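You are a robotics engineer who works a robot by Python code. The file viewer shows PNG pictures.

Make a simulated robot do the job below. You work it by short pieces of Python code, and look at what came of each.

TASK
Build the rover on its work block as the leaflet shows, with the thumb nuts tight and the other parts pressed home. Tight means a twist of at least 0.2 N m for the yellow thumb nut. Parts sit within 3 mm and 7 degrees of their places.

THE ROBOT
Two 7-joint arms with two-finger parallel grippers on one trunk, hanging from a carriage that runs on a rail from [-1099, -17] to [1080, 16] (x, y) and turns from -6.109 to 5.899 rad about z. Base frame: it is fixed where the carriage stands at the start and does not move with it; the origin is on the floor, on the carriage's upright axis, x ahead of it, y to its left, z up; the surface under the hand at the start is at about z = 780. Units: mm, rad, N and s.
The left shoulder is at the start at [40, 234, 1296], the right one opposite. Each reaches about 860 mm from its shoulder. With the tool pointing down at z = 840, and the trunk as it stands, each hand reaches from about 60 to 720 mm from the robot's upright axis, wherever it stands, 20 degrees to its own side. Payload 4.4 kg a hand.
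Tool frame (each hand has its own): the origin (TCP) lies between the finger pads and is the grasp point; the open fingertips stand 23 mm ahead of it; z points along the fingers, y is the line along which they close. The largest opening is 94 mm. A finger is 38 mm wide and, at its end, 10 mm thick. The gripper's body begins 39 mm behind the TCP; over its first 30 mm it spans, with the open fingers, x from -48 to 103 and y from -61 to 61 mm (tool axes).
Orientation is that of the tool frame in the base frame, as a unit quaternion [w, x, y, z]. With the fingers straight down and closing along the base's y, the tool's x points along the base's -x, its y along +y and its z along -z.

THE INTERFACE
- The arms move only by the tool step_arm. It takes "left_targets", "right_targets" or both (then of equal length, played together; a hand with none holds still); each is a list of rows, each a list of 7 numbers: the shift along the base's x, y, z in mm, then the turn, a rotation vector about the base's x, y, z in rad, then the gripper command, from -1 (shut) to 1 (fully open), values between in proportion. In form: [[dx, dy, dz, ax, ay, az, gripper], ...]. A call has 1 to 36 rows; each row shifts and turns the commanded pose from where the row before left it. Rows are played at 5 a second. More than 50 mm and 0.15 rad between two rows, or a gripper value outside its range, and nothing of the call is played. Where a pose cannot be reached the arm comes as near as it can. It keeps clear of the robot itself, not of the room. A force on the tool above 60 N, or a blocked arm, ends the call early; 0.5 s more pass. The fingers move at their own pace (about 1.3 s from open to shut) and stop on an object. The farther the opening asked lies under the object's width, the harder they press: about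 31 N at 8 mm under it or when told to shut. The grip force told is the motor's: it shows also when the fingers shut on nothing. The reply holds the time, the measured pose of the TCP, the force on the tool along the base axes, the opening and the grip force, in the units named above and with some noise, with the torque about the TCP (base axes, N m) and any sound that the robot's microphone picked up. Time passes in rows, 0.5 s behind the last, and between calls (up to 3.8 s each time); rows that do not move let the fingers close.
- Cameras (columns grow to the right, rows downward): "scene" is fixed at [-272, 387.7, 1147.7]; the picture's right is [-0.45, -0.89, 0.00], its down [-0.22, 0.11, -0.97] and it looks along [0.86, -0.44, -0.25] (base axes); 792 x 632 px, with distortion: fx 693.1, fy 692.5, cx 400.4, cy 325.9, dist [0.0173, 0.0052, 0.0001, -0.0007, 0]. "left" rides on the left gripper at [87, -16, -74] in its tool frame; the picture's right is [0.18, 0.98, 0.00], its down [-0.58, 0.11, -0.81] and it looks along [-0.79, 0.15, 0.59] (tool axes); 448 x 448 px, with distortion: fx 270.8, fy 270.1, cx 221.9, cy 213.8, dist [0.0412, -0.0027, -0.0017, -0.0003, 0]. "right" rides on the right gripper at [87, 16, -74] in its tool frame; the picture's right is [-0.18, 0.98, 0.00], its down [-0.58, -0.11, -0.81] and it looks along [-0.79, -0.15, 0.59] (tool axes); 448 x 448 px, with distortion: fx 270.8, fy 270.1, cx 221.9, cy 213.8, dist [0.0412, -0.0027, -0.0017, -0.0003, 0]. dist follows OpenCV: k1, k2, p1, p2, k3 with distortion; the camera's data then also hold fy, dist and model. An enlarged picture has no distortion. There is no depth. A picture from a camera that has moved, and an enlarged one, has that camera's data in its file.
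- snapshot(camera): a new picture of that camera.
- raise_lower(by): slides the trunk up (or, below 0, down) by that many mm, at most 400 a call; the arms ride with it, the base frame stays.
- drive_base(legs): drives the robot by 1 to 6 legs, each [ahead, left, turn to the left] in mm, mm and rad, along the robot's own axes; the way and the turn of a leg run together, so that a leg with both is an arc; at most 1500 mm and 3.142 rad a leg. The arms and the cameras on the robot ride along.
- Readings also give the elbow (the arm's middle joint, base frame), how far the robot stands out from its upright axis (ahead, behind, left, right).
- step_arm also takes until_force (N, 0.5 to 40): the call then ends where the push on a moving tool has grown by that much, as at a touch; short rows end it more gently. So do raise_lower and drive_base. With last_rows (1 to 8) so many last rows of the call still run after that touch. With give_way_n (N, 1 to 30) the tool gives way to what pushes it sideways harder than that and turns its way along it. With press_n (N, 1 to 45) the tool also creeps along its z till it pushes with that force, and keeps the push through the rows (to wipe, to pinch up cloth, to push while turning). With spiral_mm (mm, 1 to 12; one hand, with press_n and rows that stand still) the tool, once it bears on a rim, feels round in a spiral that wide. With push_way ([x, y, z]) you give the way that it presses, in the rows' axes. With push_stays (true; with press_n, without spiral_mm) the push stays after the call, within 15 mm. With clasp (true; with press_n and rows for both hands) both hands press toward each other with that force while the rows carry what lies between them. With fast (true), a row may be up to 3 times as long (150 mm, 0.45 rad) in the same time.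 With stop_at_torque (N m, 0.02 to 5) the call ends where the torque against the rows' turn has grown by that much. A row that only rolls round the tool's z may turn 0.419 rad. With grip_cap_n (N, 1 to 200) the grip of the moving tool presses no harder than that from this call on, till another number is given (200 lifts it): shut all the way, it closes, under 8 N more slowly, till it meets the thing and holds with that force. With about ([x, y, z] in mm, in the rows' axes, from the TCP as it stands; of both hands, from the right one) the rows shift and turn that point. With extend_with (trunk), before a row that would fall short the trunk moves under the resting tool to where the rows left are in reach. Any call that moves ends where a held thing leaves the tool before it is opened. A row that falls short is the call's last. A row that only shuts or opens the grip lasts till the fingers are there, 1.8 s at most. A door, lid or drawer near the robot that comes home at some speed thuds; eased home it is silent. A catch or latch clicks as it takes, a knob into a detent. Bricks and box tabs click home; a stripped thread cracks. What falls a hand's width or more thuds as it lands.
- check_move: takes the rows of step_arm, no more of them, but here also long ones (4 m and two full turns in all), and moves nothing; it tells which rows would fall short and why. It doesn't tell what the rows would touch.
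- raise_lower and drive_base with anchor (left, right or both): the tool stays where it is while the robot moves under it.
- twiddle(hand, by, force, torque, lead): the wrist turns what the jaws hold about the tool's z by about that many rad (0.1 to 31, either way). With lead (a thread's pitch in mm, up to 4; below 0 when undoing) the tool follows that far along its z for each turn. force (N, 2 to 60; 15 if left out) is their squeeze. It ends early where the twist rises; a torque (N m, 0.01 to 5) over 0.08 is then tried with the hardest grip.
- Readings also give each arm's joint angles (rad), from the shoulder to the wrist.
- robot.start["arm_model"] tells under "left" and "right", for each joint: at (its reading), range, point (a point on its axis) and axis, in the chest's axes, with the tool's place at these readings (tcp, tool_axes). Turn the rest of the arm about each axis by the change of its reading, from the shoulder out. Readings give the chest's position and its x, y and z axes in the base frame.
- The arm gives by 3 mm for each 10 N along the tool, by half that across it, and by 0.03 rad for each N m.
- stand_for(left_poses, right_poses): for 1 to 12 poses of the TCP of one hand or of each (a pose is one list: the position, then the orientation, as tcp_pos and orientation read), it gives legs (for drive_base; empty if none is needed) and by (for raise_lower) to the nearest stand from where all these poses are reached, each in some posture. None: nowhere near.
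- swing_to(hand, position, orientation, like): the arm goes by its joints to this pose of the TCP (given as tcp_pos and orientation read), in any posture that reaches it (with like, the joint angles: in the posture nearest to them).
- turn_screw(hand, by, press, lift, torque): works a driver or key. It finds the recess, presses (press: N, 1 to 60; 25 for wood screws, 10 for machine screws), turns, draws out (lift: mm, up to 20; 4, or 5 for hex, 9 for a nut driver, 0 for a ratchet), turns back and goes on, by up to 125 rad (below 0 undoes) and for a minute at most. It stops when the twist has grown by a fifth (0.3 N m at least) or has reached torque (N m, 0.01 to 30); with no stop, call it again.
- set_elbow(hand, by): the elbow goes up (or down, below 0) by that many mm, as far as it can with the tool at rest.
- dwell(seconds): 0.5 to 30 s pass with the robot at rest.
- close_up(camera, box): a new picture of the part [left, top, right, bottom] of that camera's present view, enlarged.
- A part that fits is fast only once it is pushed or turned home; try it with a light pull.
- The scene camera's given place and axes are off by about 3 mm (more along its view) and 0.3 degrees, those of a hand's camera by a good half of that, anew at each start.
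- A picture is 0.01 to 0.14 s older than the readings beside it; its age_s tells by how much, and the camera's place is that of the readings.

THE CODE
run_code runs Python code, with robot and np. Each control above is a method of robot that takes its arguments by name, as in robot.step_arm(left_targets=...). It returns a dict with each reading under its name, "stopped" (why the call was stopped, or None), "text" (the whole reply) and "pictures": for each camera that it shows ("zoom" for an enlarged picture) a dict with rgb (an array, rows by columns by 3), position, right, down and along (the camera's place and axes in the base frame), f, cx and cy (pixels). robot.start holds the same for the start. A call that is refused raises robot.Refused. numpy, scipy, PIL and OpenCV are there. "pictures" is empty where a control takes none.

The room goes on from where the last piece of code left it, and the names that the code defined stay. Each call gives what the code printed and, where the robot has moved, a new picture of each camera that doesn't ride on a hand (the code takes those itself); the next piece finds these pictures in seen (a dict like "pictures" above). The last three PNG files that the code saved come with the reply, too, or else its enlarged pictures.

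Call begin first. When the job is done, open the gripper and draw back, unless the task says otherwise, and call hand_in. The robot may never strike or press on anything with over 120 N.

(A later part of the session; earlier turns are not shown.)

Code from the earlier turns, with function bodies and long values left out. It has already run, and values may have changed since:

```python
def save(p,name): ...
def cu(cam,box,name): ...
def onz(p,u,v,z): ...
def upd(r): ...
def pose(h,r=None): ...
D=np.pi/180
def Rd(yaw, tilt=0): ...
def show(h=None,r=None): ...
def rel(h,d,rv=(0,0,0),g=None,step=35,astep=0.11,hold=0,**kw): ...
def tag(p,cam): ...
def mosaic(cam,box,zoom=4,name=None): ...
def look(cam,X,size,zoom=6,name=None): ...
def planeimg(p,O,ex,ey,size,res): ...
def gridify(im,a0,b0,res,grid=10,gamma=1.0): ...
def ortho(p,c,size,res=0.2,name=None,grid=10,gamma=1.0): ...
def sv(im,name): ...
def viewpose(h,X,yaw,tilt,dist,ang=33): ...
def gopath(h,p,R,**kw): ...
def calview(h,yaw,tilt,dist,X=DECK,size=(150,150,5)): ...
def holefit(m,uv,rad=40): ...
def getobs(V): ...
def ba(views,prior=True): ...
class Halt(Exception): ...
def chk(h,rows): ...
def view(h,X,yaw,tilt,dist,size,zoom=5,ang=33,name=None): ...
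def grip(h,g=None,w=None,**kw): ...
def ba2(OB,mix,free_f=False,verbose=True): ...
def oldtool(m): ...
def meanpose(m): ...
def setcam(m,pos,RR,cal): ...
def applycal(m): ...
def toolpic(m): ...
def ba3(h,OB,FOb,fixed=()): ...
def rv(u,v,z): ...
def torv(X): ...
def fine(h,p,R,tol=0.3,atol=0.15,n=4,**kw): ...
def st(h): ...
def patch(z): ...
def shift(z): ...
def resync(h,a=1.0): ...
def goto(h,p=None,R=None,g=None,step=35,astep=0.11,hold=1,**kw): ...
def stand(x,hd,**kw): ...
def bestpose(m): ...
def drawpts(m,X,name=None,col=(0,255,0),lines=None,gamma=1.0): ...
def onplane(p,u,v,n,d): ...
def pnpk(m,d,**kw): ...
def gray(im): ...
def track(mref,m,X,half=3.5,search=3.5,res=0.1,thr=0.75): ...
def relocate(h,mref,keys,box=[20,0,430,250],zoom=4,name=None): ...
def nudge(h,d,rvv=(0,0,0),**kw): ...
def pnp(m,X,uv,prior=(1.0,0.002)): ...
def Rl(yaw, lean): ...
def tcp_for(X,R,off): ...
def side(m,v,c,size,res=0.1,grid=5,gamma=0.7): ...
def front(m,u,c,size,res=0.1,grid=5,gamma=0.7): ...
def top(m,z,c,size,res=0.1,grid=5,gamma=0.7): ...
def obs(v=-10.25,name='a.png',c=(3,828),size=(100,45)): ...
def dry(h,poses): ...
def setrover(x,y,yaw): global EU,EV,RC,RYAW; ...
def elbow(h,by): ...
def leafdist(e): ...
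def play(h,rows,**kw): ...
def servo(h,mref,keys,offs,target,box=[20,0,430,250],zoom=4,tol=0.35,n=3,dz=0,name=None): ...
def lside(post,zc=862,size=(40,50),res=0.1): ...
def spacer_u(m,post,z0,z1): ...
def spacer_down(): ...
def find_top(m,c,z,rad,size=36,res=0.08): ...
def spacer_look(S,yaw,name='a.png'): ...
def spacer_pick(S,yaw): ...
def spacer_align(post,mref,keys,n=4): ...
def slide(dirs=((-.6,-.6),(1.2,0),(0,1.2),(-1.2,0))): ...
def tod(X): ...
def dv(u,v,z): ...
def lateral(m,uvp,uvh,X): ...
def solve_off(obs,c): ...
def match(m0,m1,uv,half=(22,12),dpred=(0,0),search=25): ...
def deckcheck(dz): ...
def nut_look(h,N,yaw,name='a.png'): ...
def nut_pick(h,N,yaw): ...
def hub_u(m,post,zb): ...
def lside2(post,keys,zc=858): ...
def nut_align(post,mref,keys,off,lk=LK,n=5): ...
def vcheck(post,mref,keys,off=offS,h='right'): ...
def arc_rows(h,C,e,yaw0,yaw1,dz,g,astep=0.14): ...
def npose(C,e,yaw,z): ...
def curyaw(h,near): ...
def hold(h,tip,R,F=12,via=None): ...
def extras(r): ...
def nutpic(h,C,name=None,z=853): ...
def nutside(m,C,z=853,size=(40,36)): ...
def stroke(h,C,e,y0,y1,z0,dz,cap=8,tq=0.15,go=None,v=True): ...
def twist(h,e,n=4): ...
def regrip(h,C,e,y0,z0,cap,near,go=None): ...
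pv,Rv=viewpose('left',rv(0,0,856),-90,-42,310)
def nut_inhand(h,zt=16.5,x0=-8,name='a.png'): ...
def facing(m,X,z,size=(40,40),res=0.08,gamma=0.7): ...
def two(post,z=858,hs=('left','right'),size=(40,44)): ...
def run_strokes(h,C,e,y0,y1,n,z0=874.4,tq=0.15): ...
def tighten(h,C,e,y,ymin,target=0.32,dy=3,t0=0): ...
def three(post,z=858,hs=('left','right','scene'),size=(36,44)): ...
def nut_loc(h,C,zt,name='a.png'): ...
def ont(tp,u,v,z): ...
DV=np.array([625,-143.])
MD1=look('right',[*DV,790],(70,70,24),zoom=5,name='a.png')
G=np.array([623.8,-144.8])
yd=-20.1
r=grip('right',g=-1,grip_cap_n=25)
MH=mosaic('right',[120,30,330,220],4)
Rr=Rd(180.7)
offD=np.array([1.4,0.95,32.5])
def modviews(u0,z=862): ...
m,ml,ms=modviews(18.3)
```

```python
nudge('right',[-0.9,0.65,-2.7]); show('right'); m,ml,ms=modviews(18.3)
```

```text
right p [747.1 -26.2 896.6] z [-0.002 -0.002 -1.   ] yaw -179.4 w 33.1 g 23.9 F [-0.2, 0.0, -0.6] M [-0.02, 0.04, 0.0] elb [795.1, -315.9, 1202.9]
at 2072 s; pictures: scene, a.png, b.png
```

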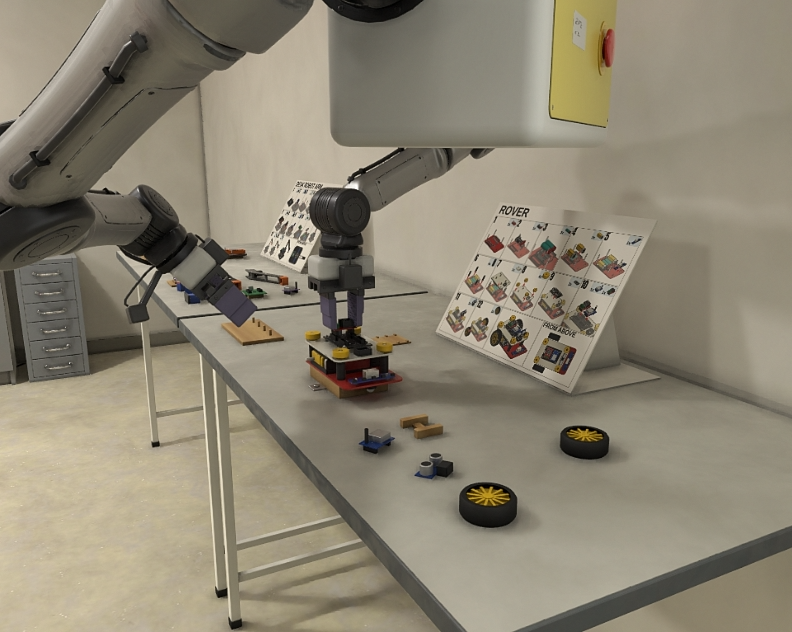

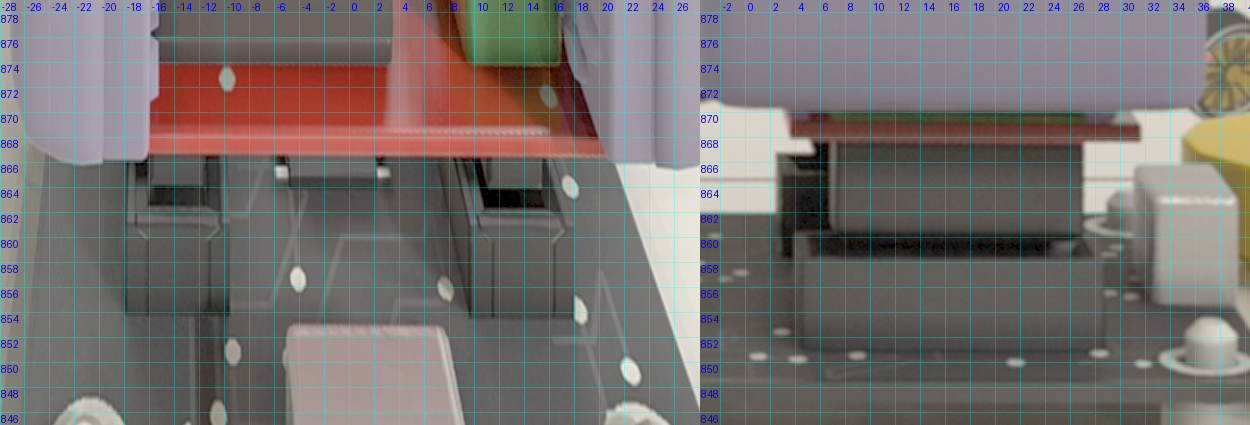

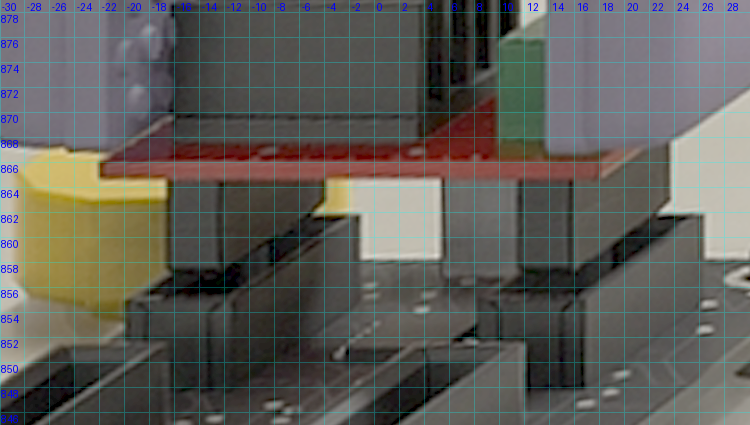

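```python
r=rel('right',[0,0,-11],step=0.7,until_force=4); show('right'); m,ml,ms=modviews(18.3)
```

```text
STOPPED: stopped in row 8 (right hand): the force on the tool changed by as much as was asked; the commanded pose now lies on the row's line, as far along as t
right p [747.9 -25.1 893.1] z [-0.002 -0.002 -1.   ] yaw -179.4 w 33.1 g 23.7 F [-0.5, 1.1, -0.4] M [-0.03, 0.04, -0.02] elb [798.8, -314.0, 1195.9]
STOPPED: stopped in row 8 (right hand): the force on the tool changed by as much as was asked; the commanded pose now lies on the row's line, as far along as the tool got
at 2074 s; pictures: scene, a.png, b.png
```

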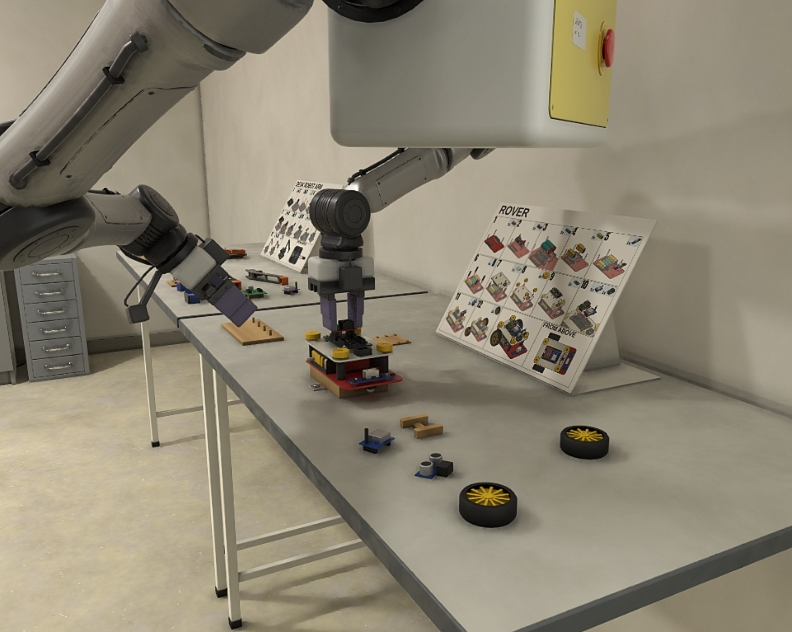

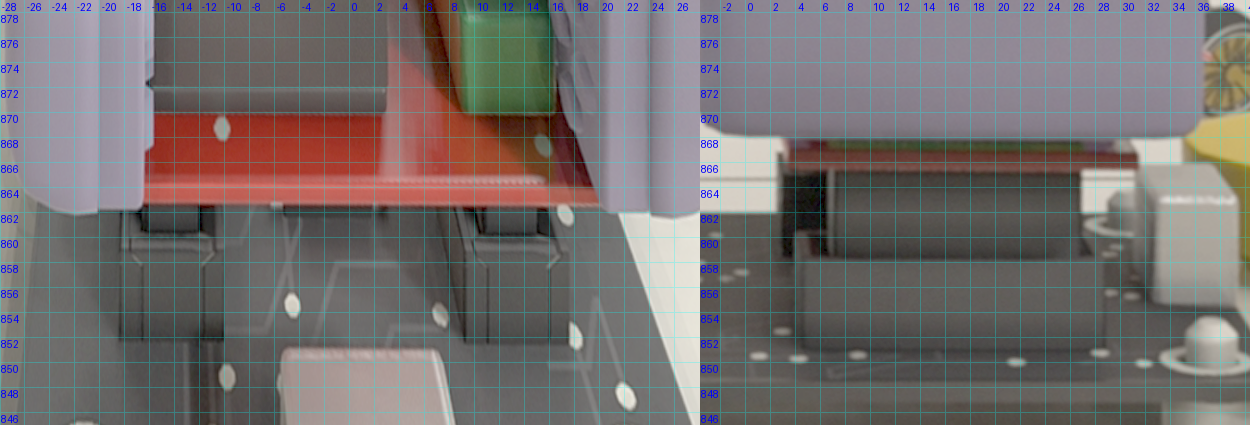

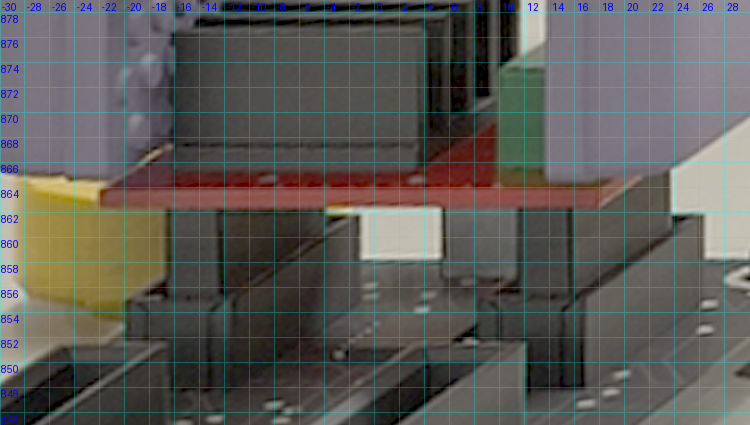

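```python
nudge('right',[0,0.3,0]); r=rel('right',[0,0,-11],step=0.6,until_force=12); show('right'); m,ml,ms=modviews(18.3)
```

```text
>> ['heard: snap']
STOPPED: stopped in row 17 (right hand): the force on the tool changed by as much as was asked; the commanded pose now lies on the row's line, as far along as 
right p [748.4 -24.3 886.9] z [ 0.    -0.004 -1.   ] yaw -179.3 w 33.1 g 23.8 F [-0.9, -1.8, 0.0] M [-0.01, -0.08, 0.01] elb [799.9, -313.7, 1194.2]
STOPPED: stopped in row 17 (right hand): the force on the tool changed by as much as was asked; the commanded pose now lies on the row's line, as far along as the tool got
at 2078 s; pictures: scene, a.png, b.png
```

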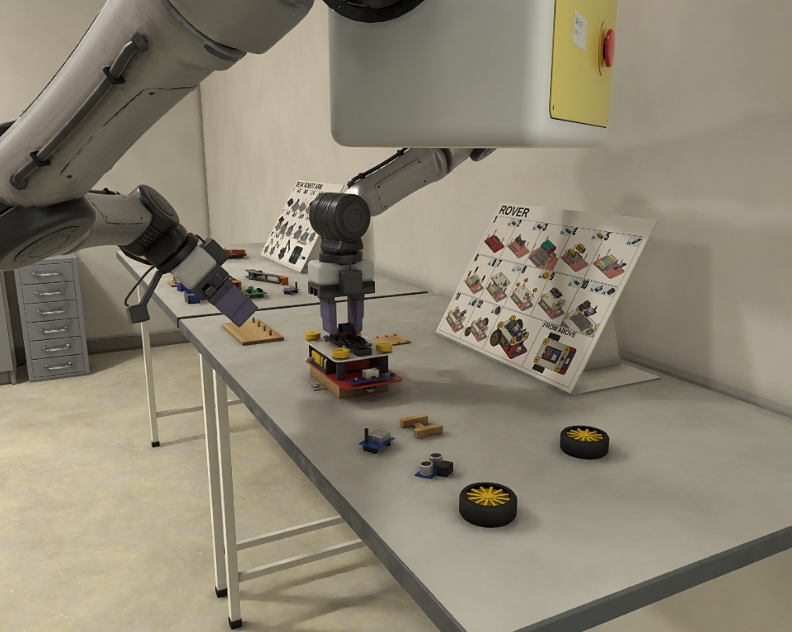

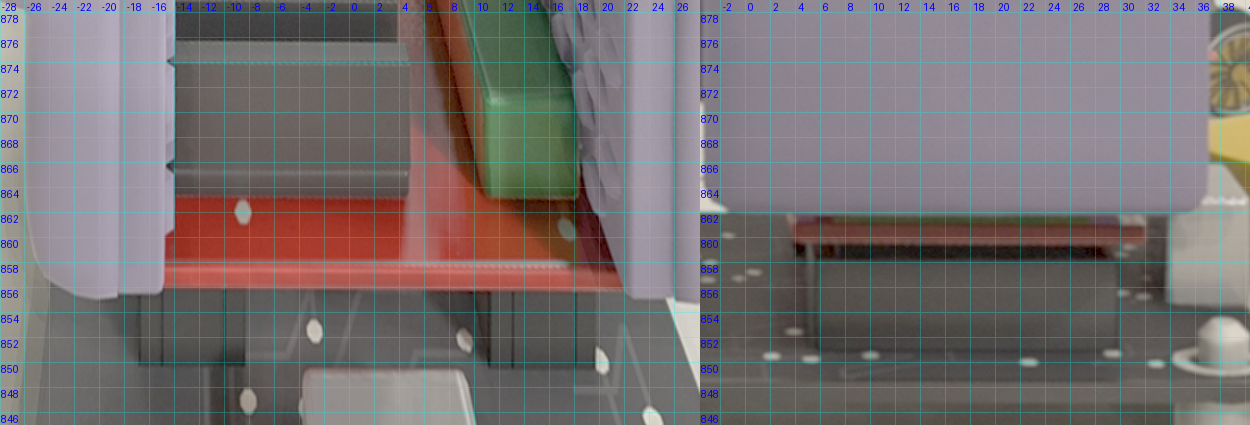

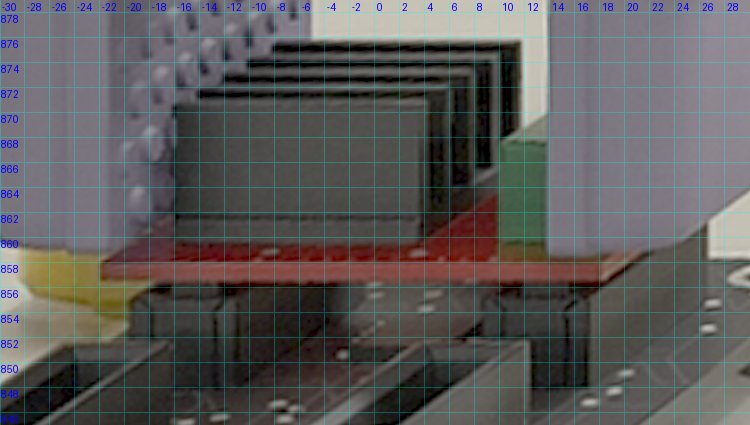

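```python
r=rel('right',[0,0,-7],step=0.6,until_force=18); show('right')
rel('right',[0,0,0.5]); grip('right',w=42); rel('right',[0,0,35],step=10)
ml=look('left',rv(0,0,862),(110,60,40),zoom=6); sv(side(ml,18,(0,860),(110,40),0.08,grid=5),'c.png')
goto('right',[720,-30,960],Rd(110))
look('scene',[469,44,795],(70,70,40),zoom=6,name='a.png')
ms=look('scene',[469,44,795],(70,70,40),zoom=6); ortho(ms,[469,44,790],(80,80),0.1,'b.png',grid=10,gamma=0.7);
```

```text
right p [748.6 -24.2 886.8] z [ 0.    -0.004 -1.   ] yaw -179.3 w 33.1 g 24.6 F [-3.4, -2.1, 16.6] M [-0.15, 0.0, 0.01] elb [801.2, -310.2, 1193.1]
  >> ['heard: pop']
right width 41.8 grip 0.1 F [0.4, -0.4, -0.7]
at 2087 s; pictures: scene, c.png, a.png, b.png
```

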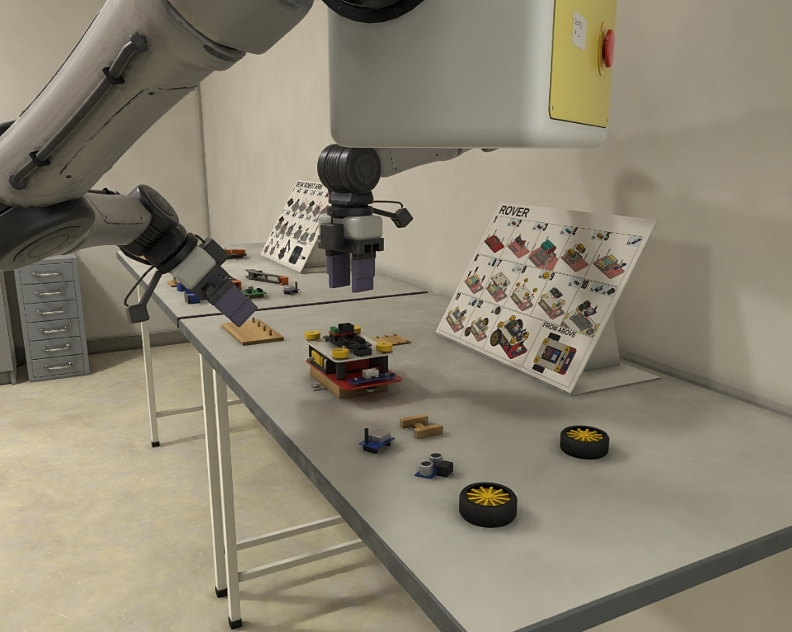

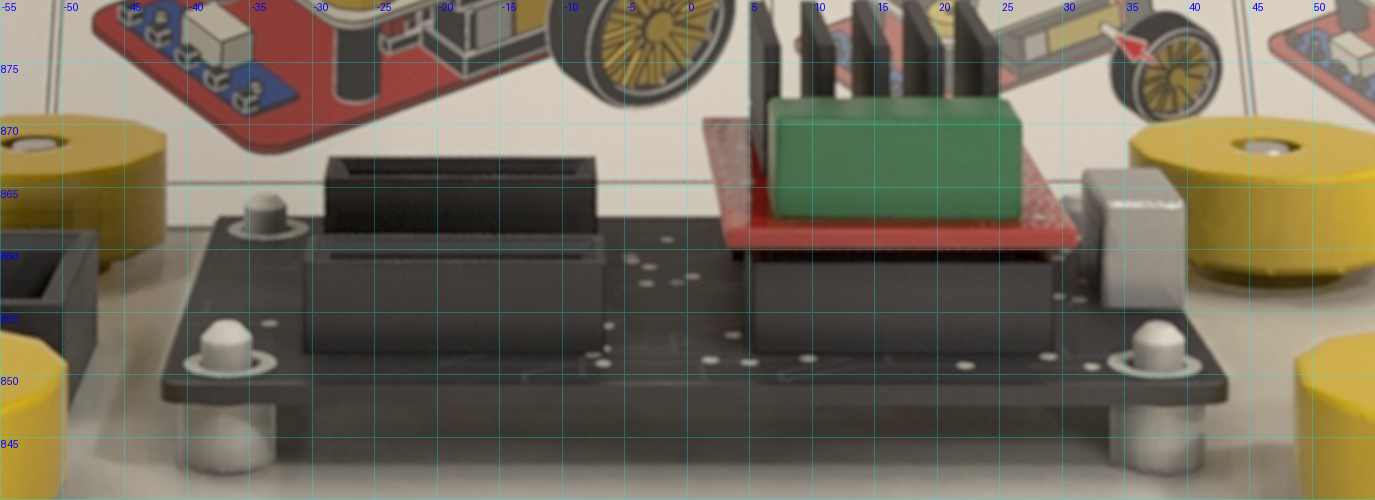

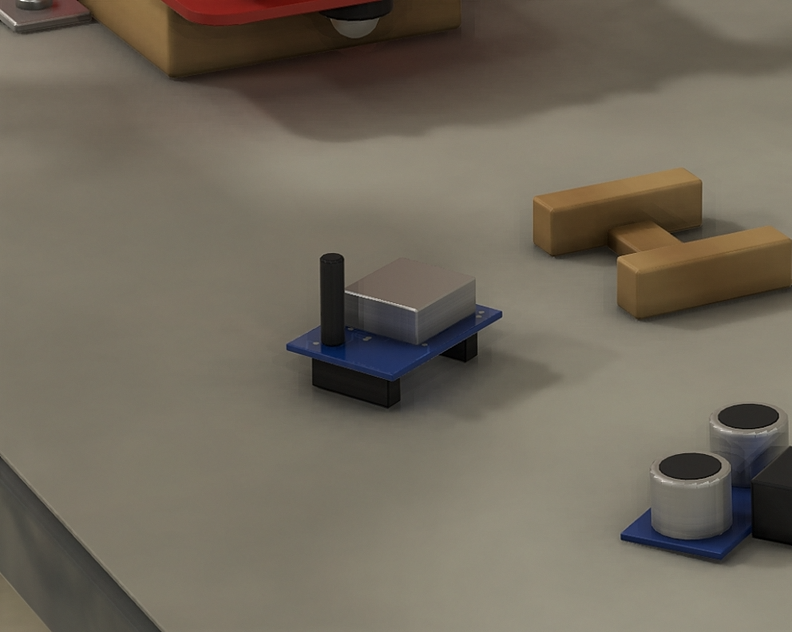

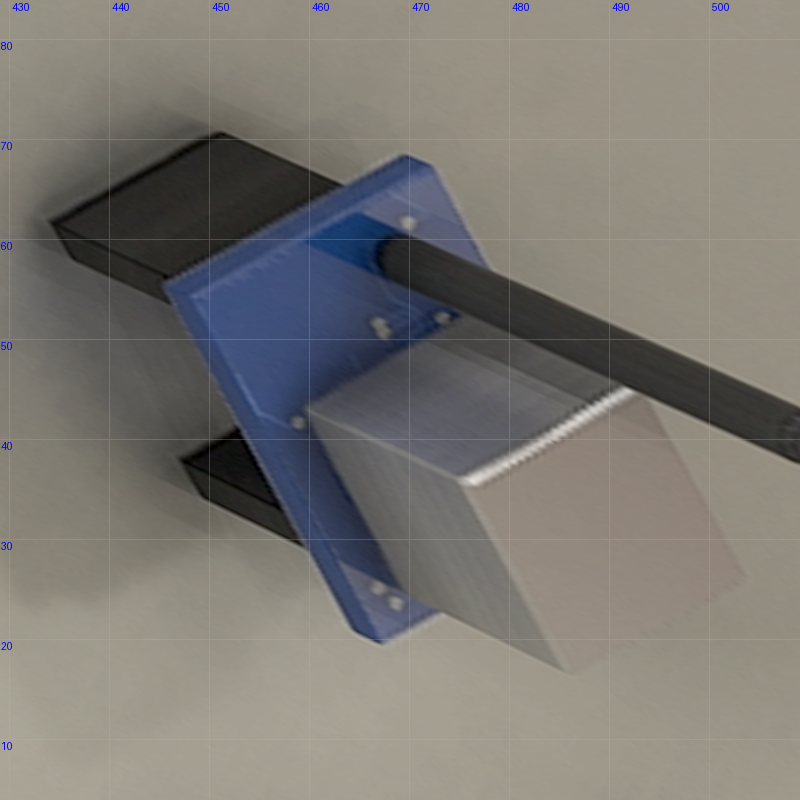

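```python
cu('scene',[295,305,415,405],'a.png')
ml=look('left',rv(0,0,835),(190,90,70),zoom=5,name='b.png')
goto('right',tcp_for(rv(19.2,1.5,905),Rr,offD),Rr); upd(robot.dwell(seconds=0.5))
m=mosaic('right',[60,0,400,250],4,'c.png'); show()
```

```text
left p [732.6 160.3 935.8] z [-0.001 -0.669 -0.743] yaw -90.0 w 93.9 g 0.0 F [0.8, -1.2, 0.7] M [0.0, 0.01, 0.02] elb [438.0, 404.6, 1105.5]
right p [749.1 -22.4 938.1] z [ 0.004  0.    -1.   ] yaw -179.3 w 41.8 g 0.1 F [-0.9, -0.1, -0.4] M [0.0, -0.01, -0.01] elb [797.7, -328.7, 1213.7]
at 2090 s; pictures: scene, a.png, b.png, c.png
```

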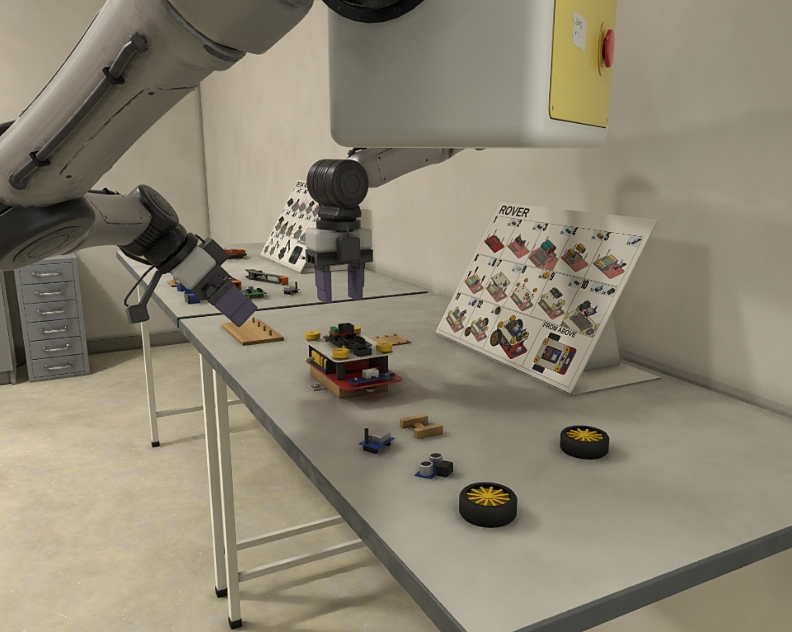

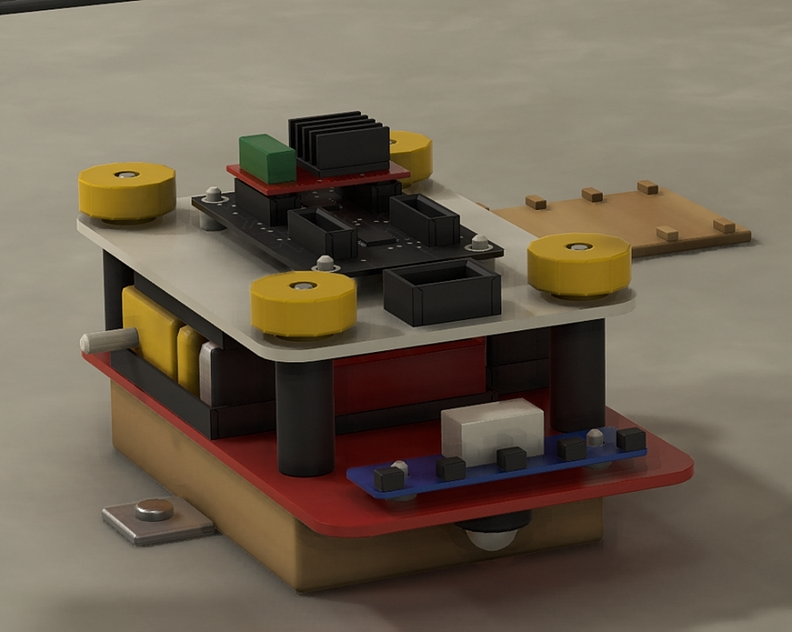

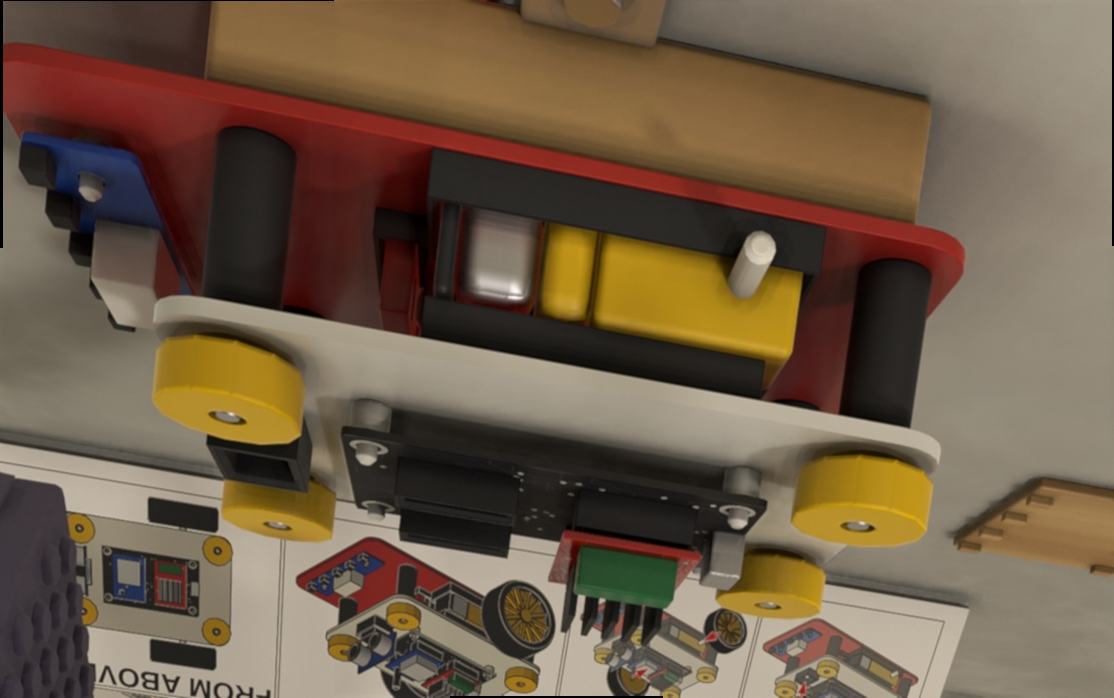

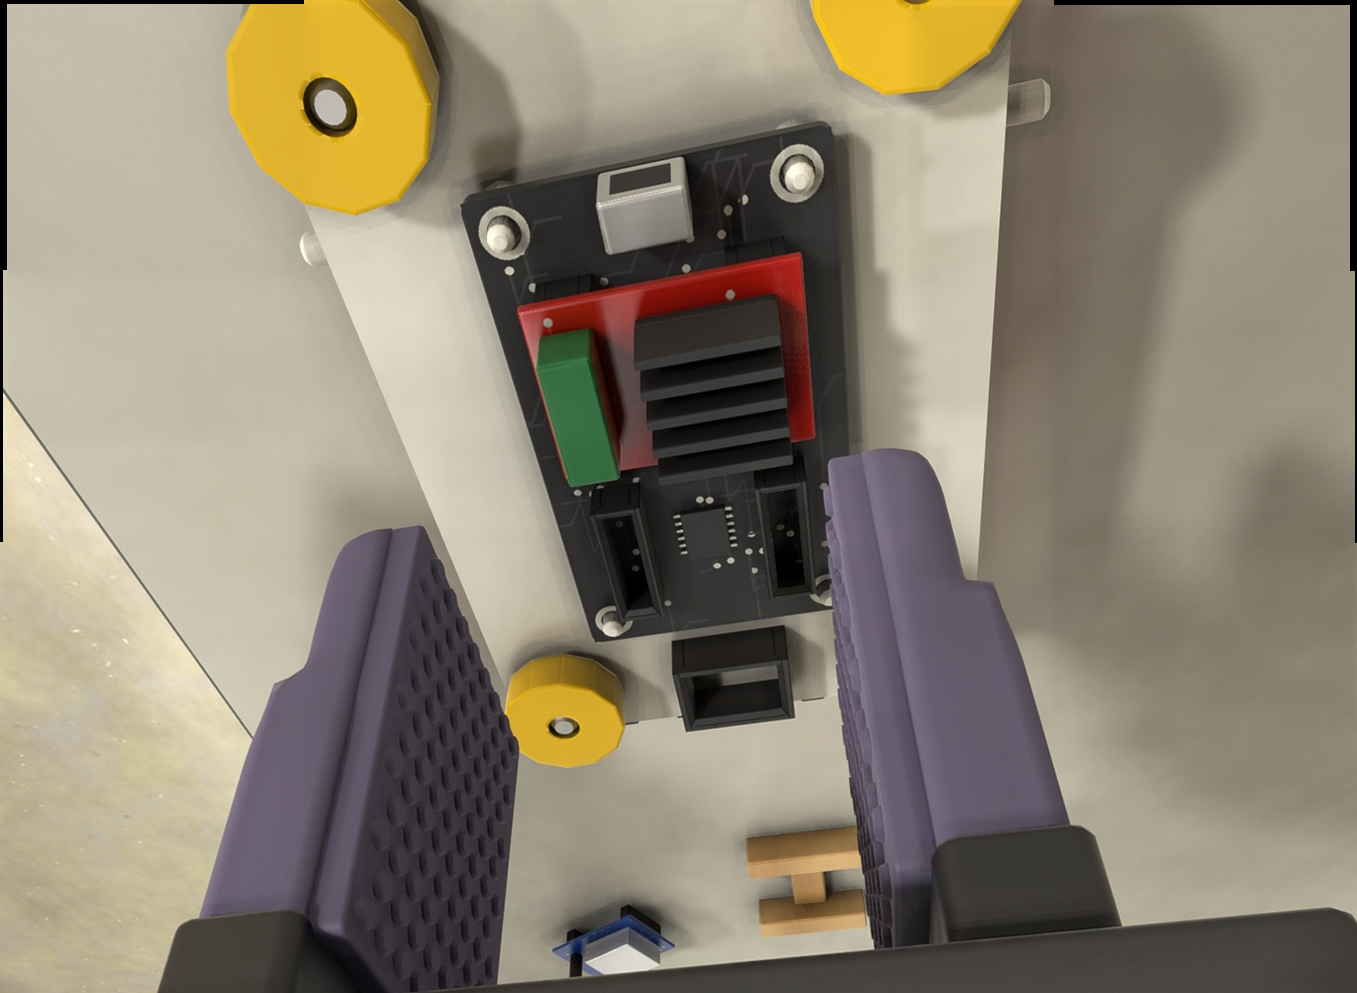

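```python
A=onz(m,520,313,862); B=onz(m,801,259,862); Cf=onz(m,814,437,862); print(A,B,Cf,np.linalg.norm(A-B),np.linalg.norm(B-Cf))
e=(A-B)/np.linalg.norm(A-B); yw=np.degrees(np.arctan2(-e[0],e[1])); cen=(A+B)/2-13.7*np.array([e[1],-e[0],0]); print(cen,yw)
G=(cen+0.95*e)[:2]
Rr=Rd(180+yw)
goto('right',[*G,905],Rr); r=goto('right',[*G,887.3],Rr,step=2,until_force=2.5); show('right')
r=grip('right',g=-1,grip_cap_n=25)
r=rel('right',[0,0,-8],step=0.6,until_force=12); show('right')
```

```text
[761.665  -5.873 862.   ] [762.05  -44.916 862.   ] [735.013 -45.102 862.   ] 39.044703065766655 27.037546079370944
[748.158 -25.529 862.   ] 0.5653941190372492
right p [746.8 -23.8 885.4] z [ 0.002  0.    -1.   ] yaw -179.3 w 41.8 g 0.0 F [0.1, 0.1, -0.8] M [0.02, 0.0, -0.05] elb [798.4, -313.4, 1193.3]
right width 33.0 grip 23.9 F [-0.6, -1.0, -0.6]
  >> ['heard: snap']
STOPPED: stopped in row 9 (right hand): the force on the tool changed by as much as was asked; the commanded pose now lies on the row's line, as far along as t
right p [747.  -24.3 885.4] z [ 0.002 -0.002 -1.   ] yaw -179.3 w 33.0 g 23.3 F [-0.4, 0.6, 0.7] M [0.03, 0.02, 0.02] elb [798.4, -313.4, 1193.3]
STOPPED: stopped in row 9 (right hand): the force on the tool changed by as much as was asked; the commanded pose now lies on the row's line, as far along as the tool got
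at 2098 s; pictures: scene
```

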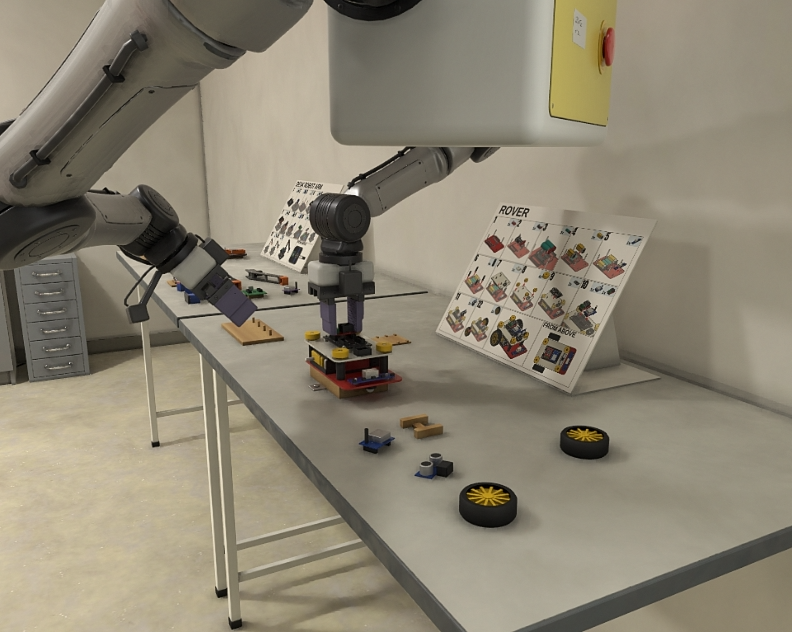

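```python
z0=pose('right')[0][2]
r=rel('right',[0,0,3],step=0.3,until_force=2); show('right')
ml=look('left',rv(0,0,862),(110,60,40),zoom=6); sv(side(ml,18,(0,860),(110,40),0.08,grid=5),'a.png')
r=rel('right',[0,0,-5],step=0.5,until_force=5); show('right')
grip('right',w=43); rel('right',[0,0,35],step=8)
ml=look('left',rv(0,0,862),(110,60,40),zoom=6); sv(side(ml,18,(0,860),(110,40),0.08,grid=5),'b.png')
```

```text
>> ['heard: pop']
STOPPED: stopped in row 7 (right hand): the force on the tool changed by as much as was asked; the commanded pose now lies on the row's line, as far along as t
right p [747.8 -25.8 886.2] z [ 0.004 -0.002 -1.   ] yaw -179.3 w 33.0 g 24.2 F [0.8, -0.3, 0.0] M [0.01, -0.03, -0.01] elb [796.9, -314.6, 1194.2]
STOPPED: stopped in row 7 (right hand): the force on the tool changed by as much as was asked; the commanded pose now lies on the row's line, as far along as the tool got
STOPPED: stopped in row 5 (right hand): the force on the tool changed by as much as was asked; the commanded pose now lies on the row's line, as far along as t
right p [747.9 -25.8 885.8] z [ 0.002  0.    -1.   ] yaw -179.3 w 33.0 g 23.4 F [-1.7, -0.7, 0.1] M [0.03, 0.03, 0.0] elb [796.9, -314.6, 1194.2]
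STOPPED: stopped in row 5 (right hand): the force on the tool changed by as much as was asked; the commanded pose now lies on the row's line, as far along as the tool got
right width 43.0 grip 0.1 F [-0.4, -0.3, 0.7]
at 2104 s; pictures: scene, a.png, b.png
```

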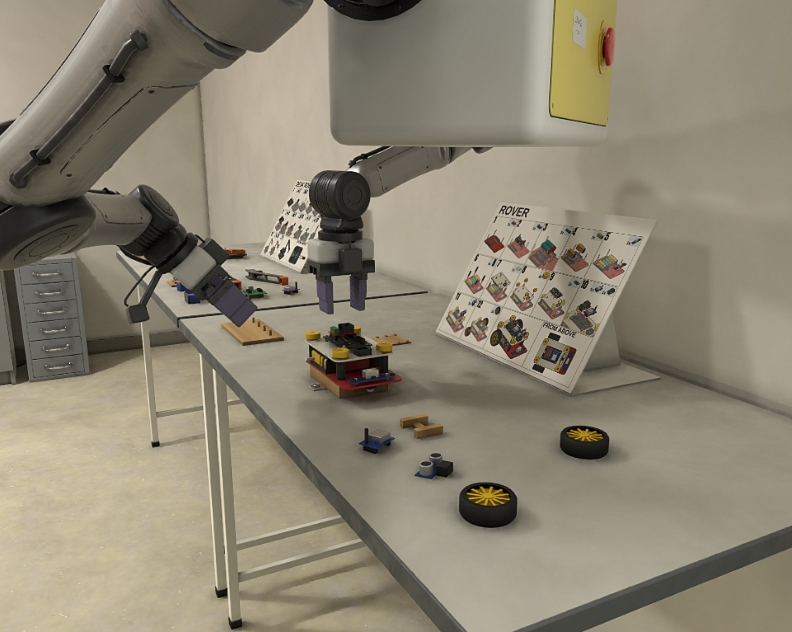

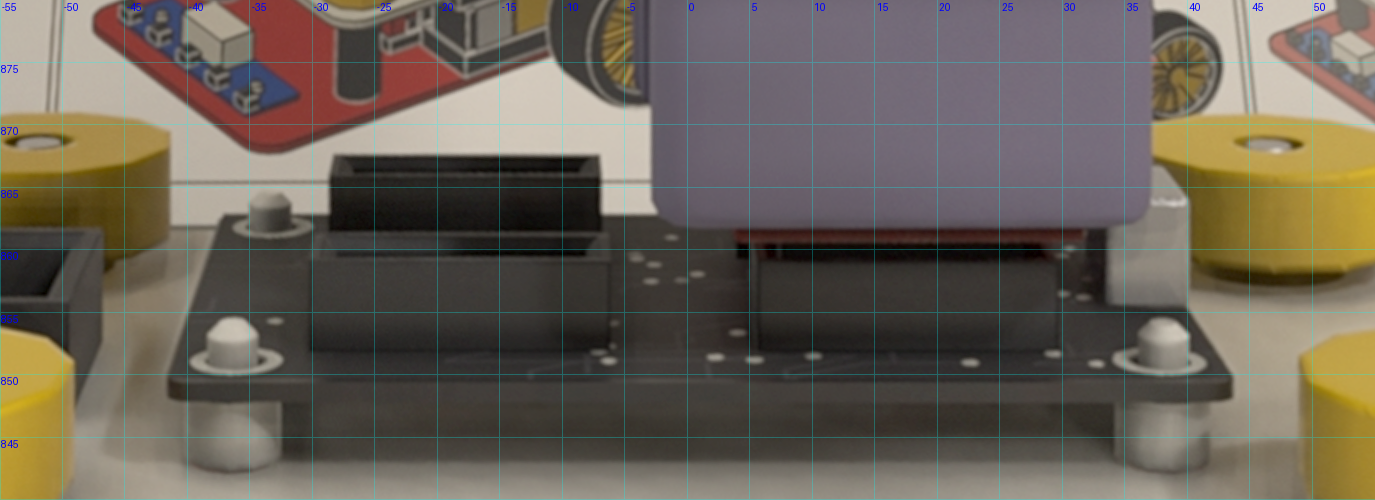

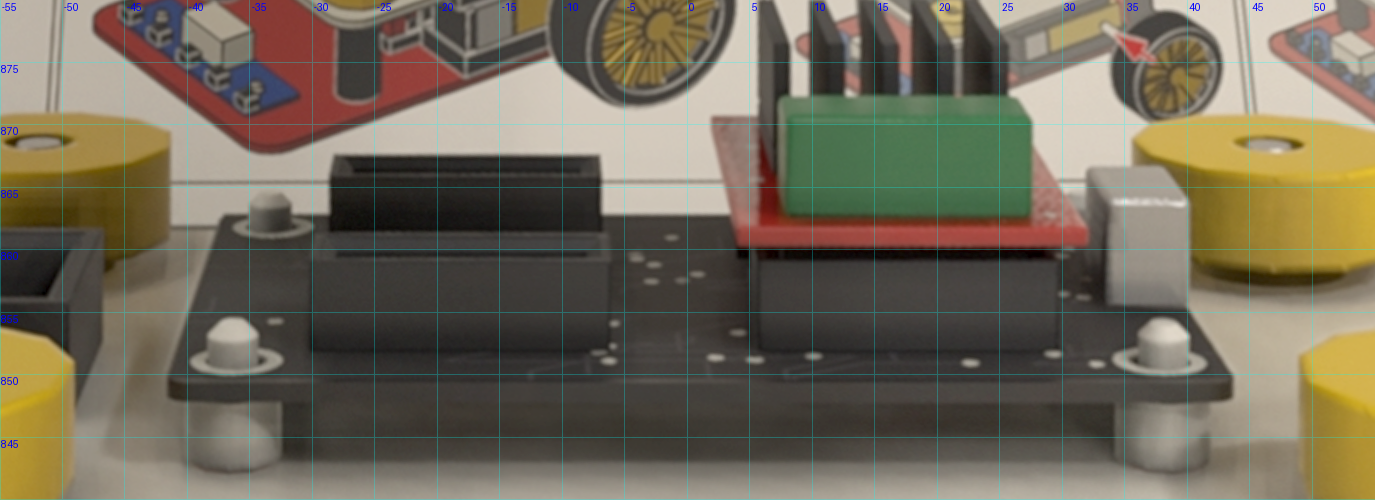

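```python
grip('right',g=-1)
P=cen[:2]+[0.3,0]
goto('right',[*P,910],Rr,step=8); r=rel('right',[0,0,-18],step=1,until_force=2); show('right')
r=rel('right',[0,0,-9],step=0.6,until_force=14); show('right')
rel('right',[0,0,8],step=2); rel('right',[0,0,30],step=10)
ml=look('left',rv(0,0,862),(110,60,40),zoom=6); sv(side(ml,18,(0,860),(110,40),0.08,grid=5),'b.png')
```

```text
right width 0.0 grip 19.1 F [0.2, -0.3, 0.0]
  >> ['heard: snap']
STOPPED: stopped in row 16 (right hand): the force on the tool changed by as much as was asked; the commanded pose now lies on the row's line, as far along as 
right p [749.1 -24.6 896.6] z [ 0.002 -0.002 -1.   ] yaw -179.3 w 0.0 g 18.5 F [-0.8, -1.3, 1.9] M [0.01, 0.03, -0.01] elb [797.9, -313.4, 1197.3]
STOPPED: stopped in row 16 (right hand): the force on the tool changed by as much as was asked; the commanded pose now lies on the row's line, as far along as the tool got
STOPPED: stopped in row 11 (right hand): the force on the tool changed by as much as was asked; the commanded pose now lies on the row's line, as far along as 
right p [749.4 -24.6 896.6] z [ 0.  0. -1.] yaw -179.3 w 0.0 g 18.9 F [-0.5, -1.2, 0.3] M [0.0, -0.03, -0.02] elb [796.2, -315.5, 1196.7]
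STOPPED: stopped in row 11 (right hand): the force on the tool changed by as much as was asked; the commanded pose now lies on the row's line, as far along as the tool got
at 2115 s; pictures: scene, b.png
```

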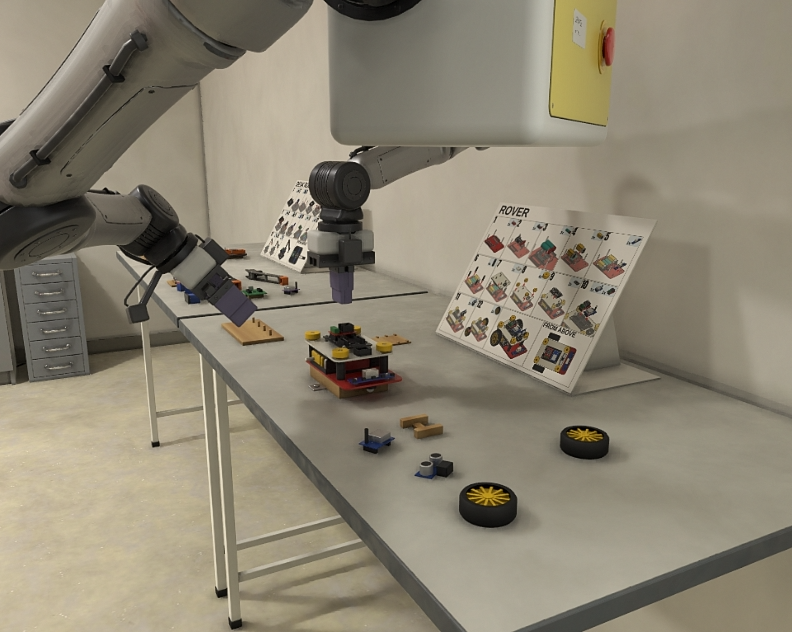

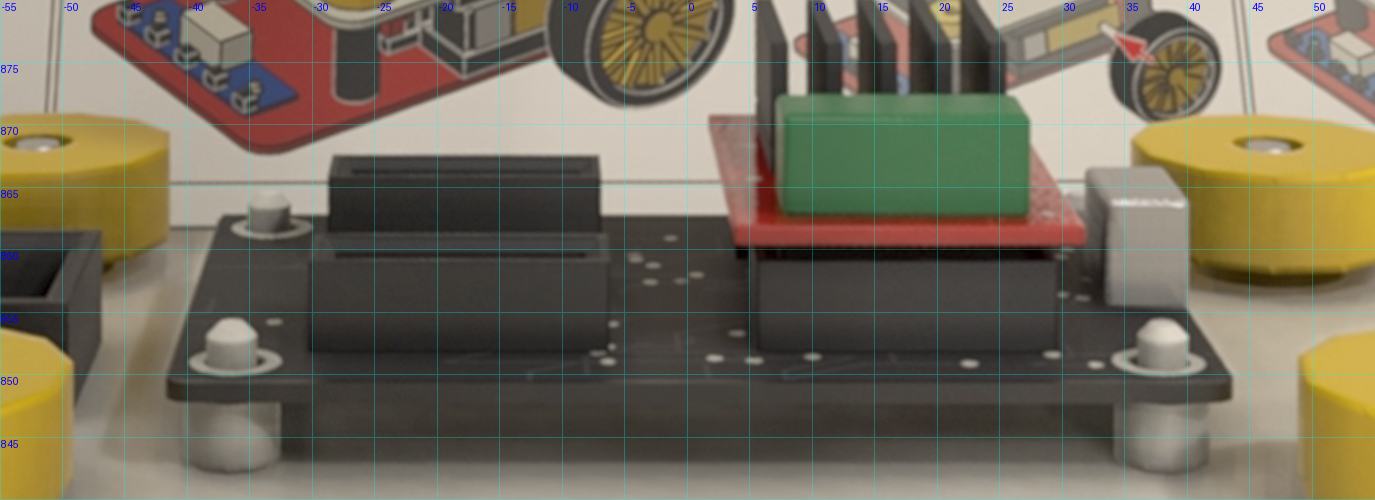

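```python
goto('left',pv+[10,60,20],Rv)
goto('right',[700,-20,960],Rd(90)); goto('right',[670,0,960],Rd(-10)); grip('right',w=60)
stand(150,0.66)
RA=np.array([469,44.]); yr=-62.5
dry('right',[([*RA,900],Rd(yr)),([*RA,812],Rd(yr))])
goto('right',[*RA,890],Rd(yr)); upd(robot.dwell(seconds=0.5)); show()
MR1=look('right',[*RA,795],(70,70,34),zoom=5,name='a.png'); ortho(MR1,[*RA,789.7],(70,70),0.08,'b.png',grid=5,gamma=0.6);
```

```text
right width 60.6 grip 0.0 F [0.8, 0.1, 0.0]
stand [153.1, 2.7, 0.661] None
4 every row is in reach
left p [584.8 218.6 960.7] z [-0.004 -0.669 -0.743] yaw -90.1 w 93.9 g 0.0 F [-0.1, 0.0, -0.1] M [0.02, 0.01, 0.0] elb [280.5, 429.1, 1123.9]
right p [468.2  44.5 890. ] z [ 0.002 -0.001 -1.   ] yaw -62.4 w 60.6 g 0.1 F [0.0, -1.4, -0.3] M [-0.02, 0.01, 0.02] elb [563.7, -267.5, 1041.6]
at 2130 s; pictures: scene, a.png, b.png
```

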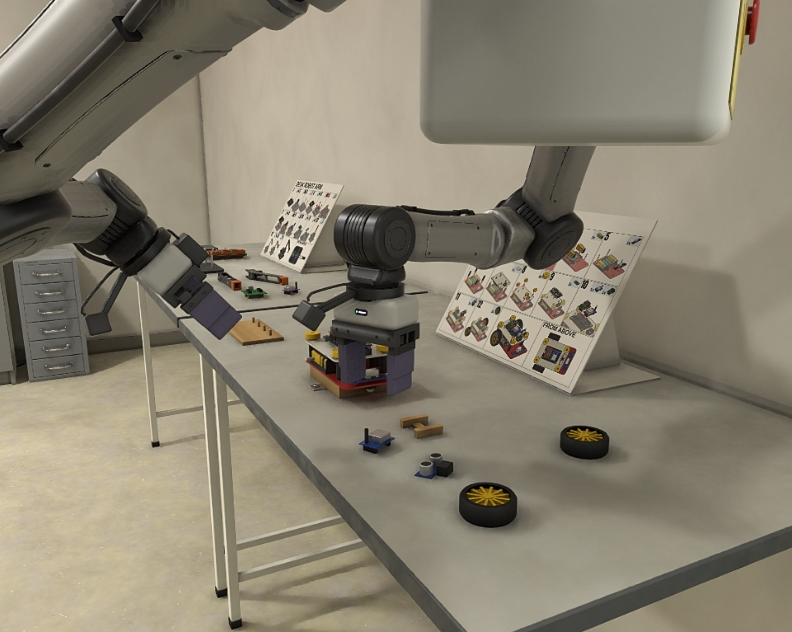

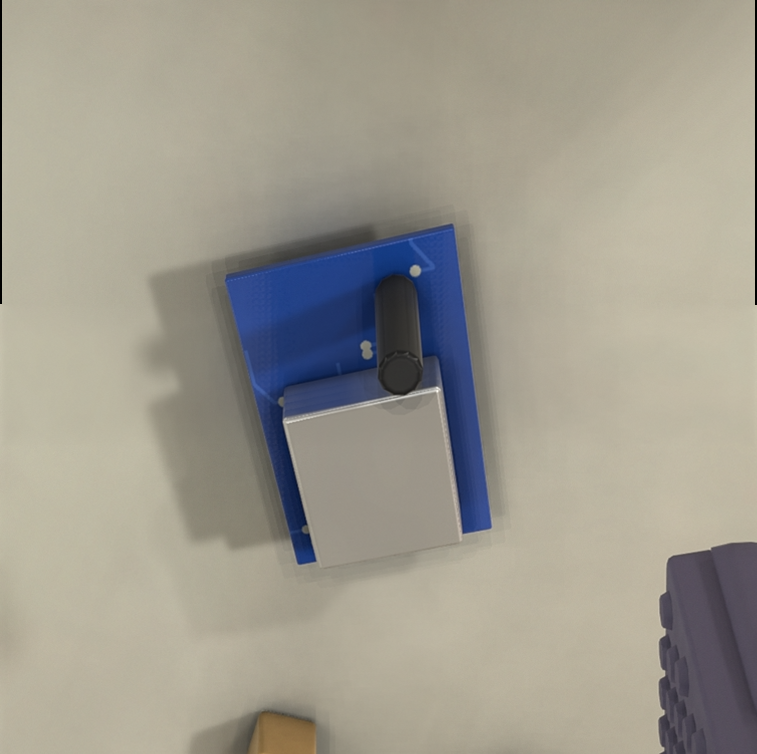

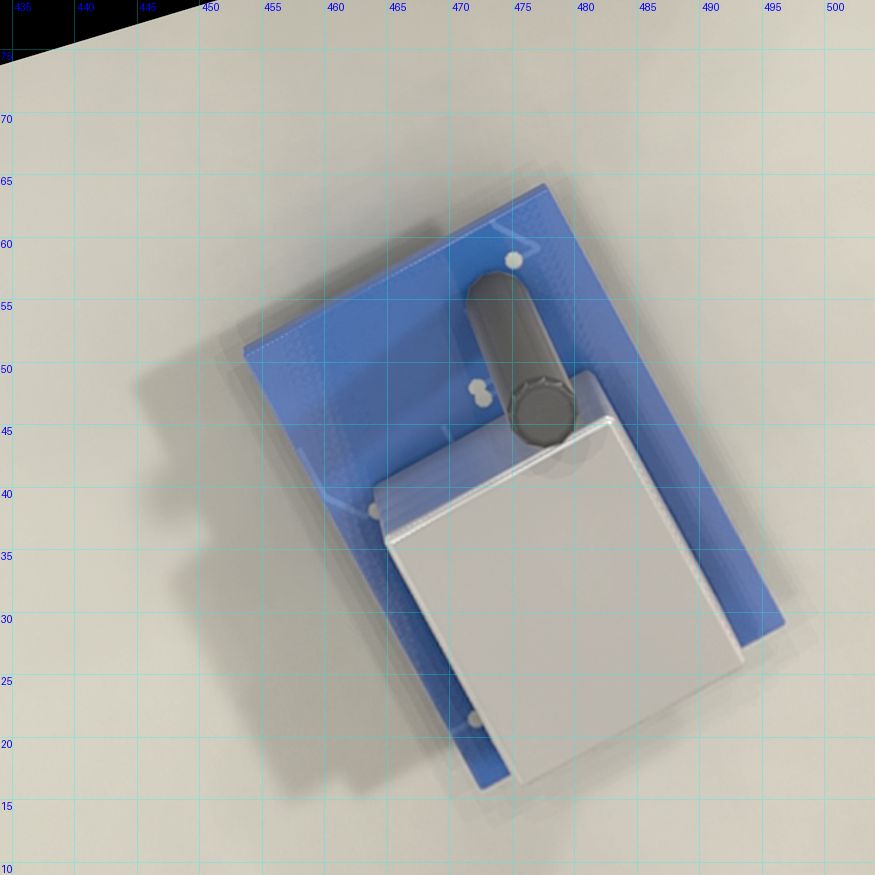

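```python
elbow('right',110)
yr=-61.2; G=np.array([475.2,39.7])+3*np.array([np.cos(yr*D),np.sin(yr*D)])
grip('right',w=32); goto('right',[*G,850],Rd(yr)); goto('right',[*G,832],Rd(yr),step=8); show('right')
m=mosaic('right',[120,30,330,220],4); sv(gridify(planeimg(toolpic(m),[0,0,pose('right')[0][2]-789.7],[-1,0,0],[0,1,0],(60,50),0.1),0,0,0.1,5,0.6),'a.png')
r=goto('right',[*G,813.2],Rd(yr),step=2,until_force=2.5); show('right')
r=grip('right',g=-1,grip_cap_n=22); assert 17<r['right_width']<21.5
rel('right',[0,0,25],step=6); goto('right',[*G,930],Rd(yr)); show('right')
MH=mosaic('right',[120,30,330,220],4); 
sv(gridify(planeimg(toolpic(MH),[0,0,23.7],[-1,0,0],[0,1,0],(60,50),0.08),0,0,0.08,5,0.5),'b.png')
look('scene',pose('right')[0]+[0,0,-22],(60,60,40),zoom=6,name='c.png');
```

```text
>> ['right hand out of reach, approached as far as the arm can: row 1']
elbow [565.1, -267.4, 1040.5] None
right width 31.8 grip 0.0 F [-0.1, 0.6, 0.5]
right p [475.4  37.1 832. ] z [-0.002  0.001 -1.   ] yaw -61.1 w 31.8 g 0.1 F [0.0, -0.8, -0.1] M [-0.03, -0.04, -0.01] elb [517.0, -284.4, 1012.5]
!! ELBOW [494.4, -285.1, 999.2] 121
right p [476.6  37.6 811.7] z [-0.002  0.001 -1.   ] yaw -61.1 w 31.8 g 0.1 F [0.2, -0.6, 0.4] M [0.03, 0.05, -0.01] elb [494.4, -285.1, 999.2]
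!! ELBOW [494.4, -285.1, 999.2] 121
!! ELBOW [494.4, -285.1, 999.2] 121
right width 27.1 grip 16.9 F [-0.5, 0.4, 0.7]
Traceback (most recent call last):
  File "code186", line 6, in <module>
    r=grip('right',g=-1,grip_cap_n=22); assert 17<r['right_width']<21.5
                                               ^^^^^^^^^^^^^^^^^^^^^^^^
AssertionError
at 2138 s; pictures: scene, a.png
```

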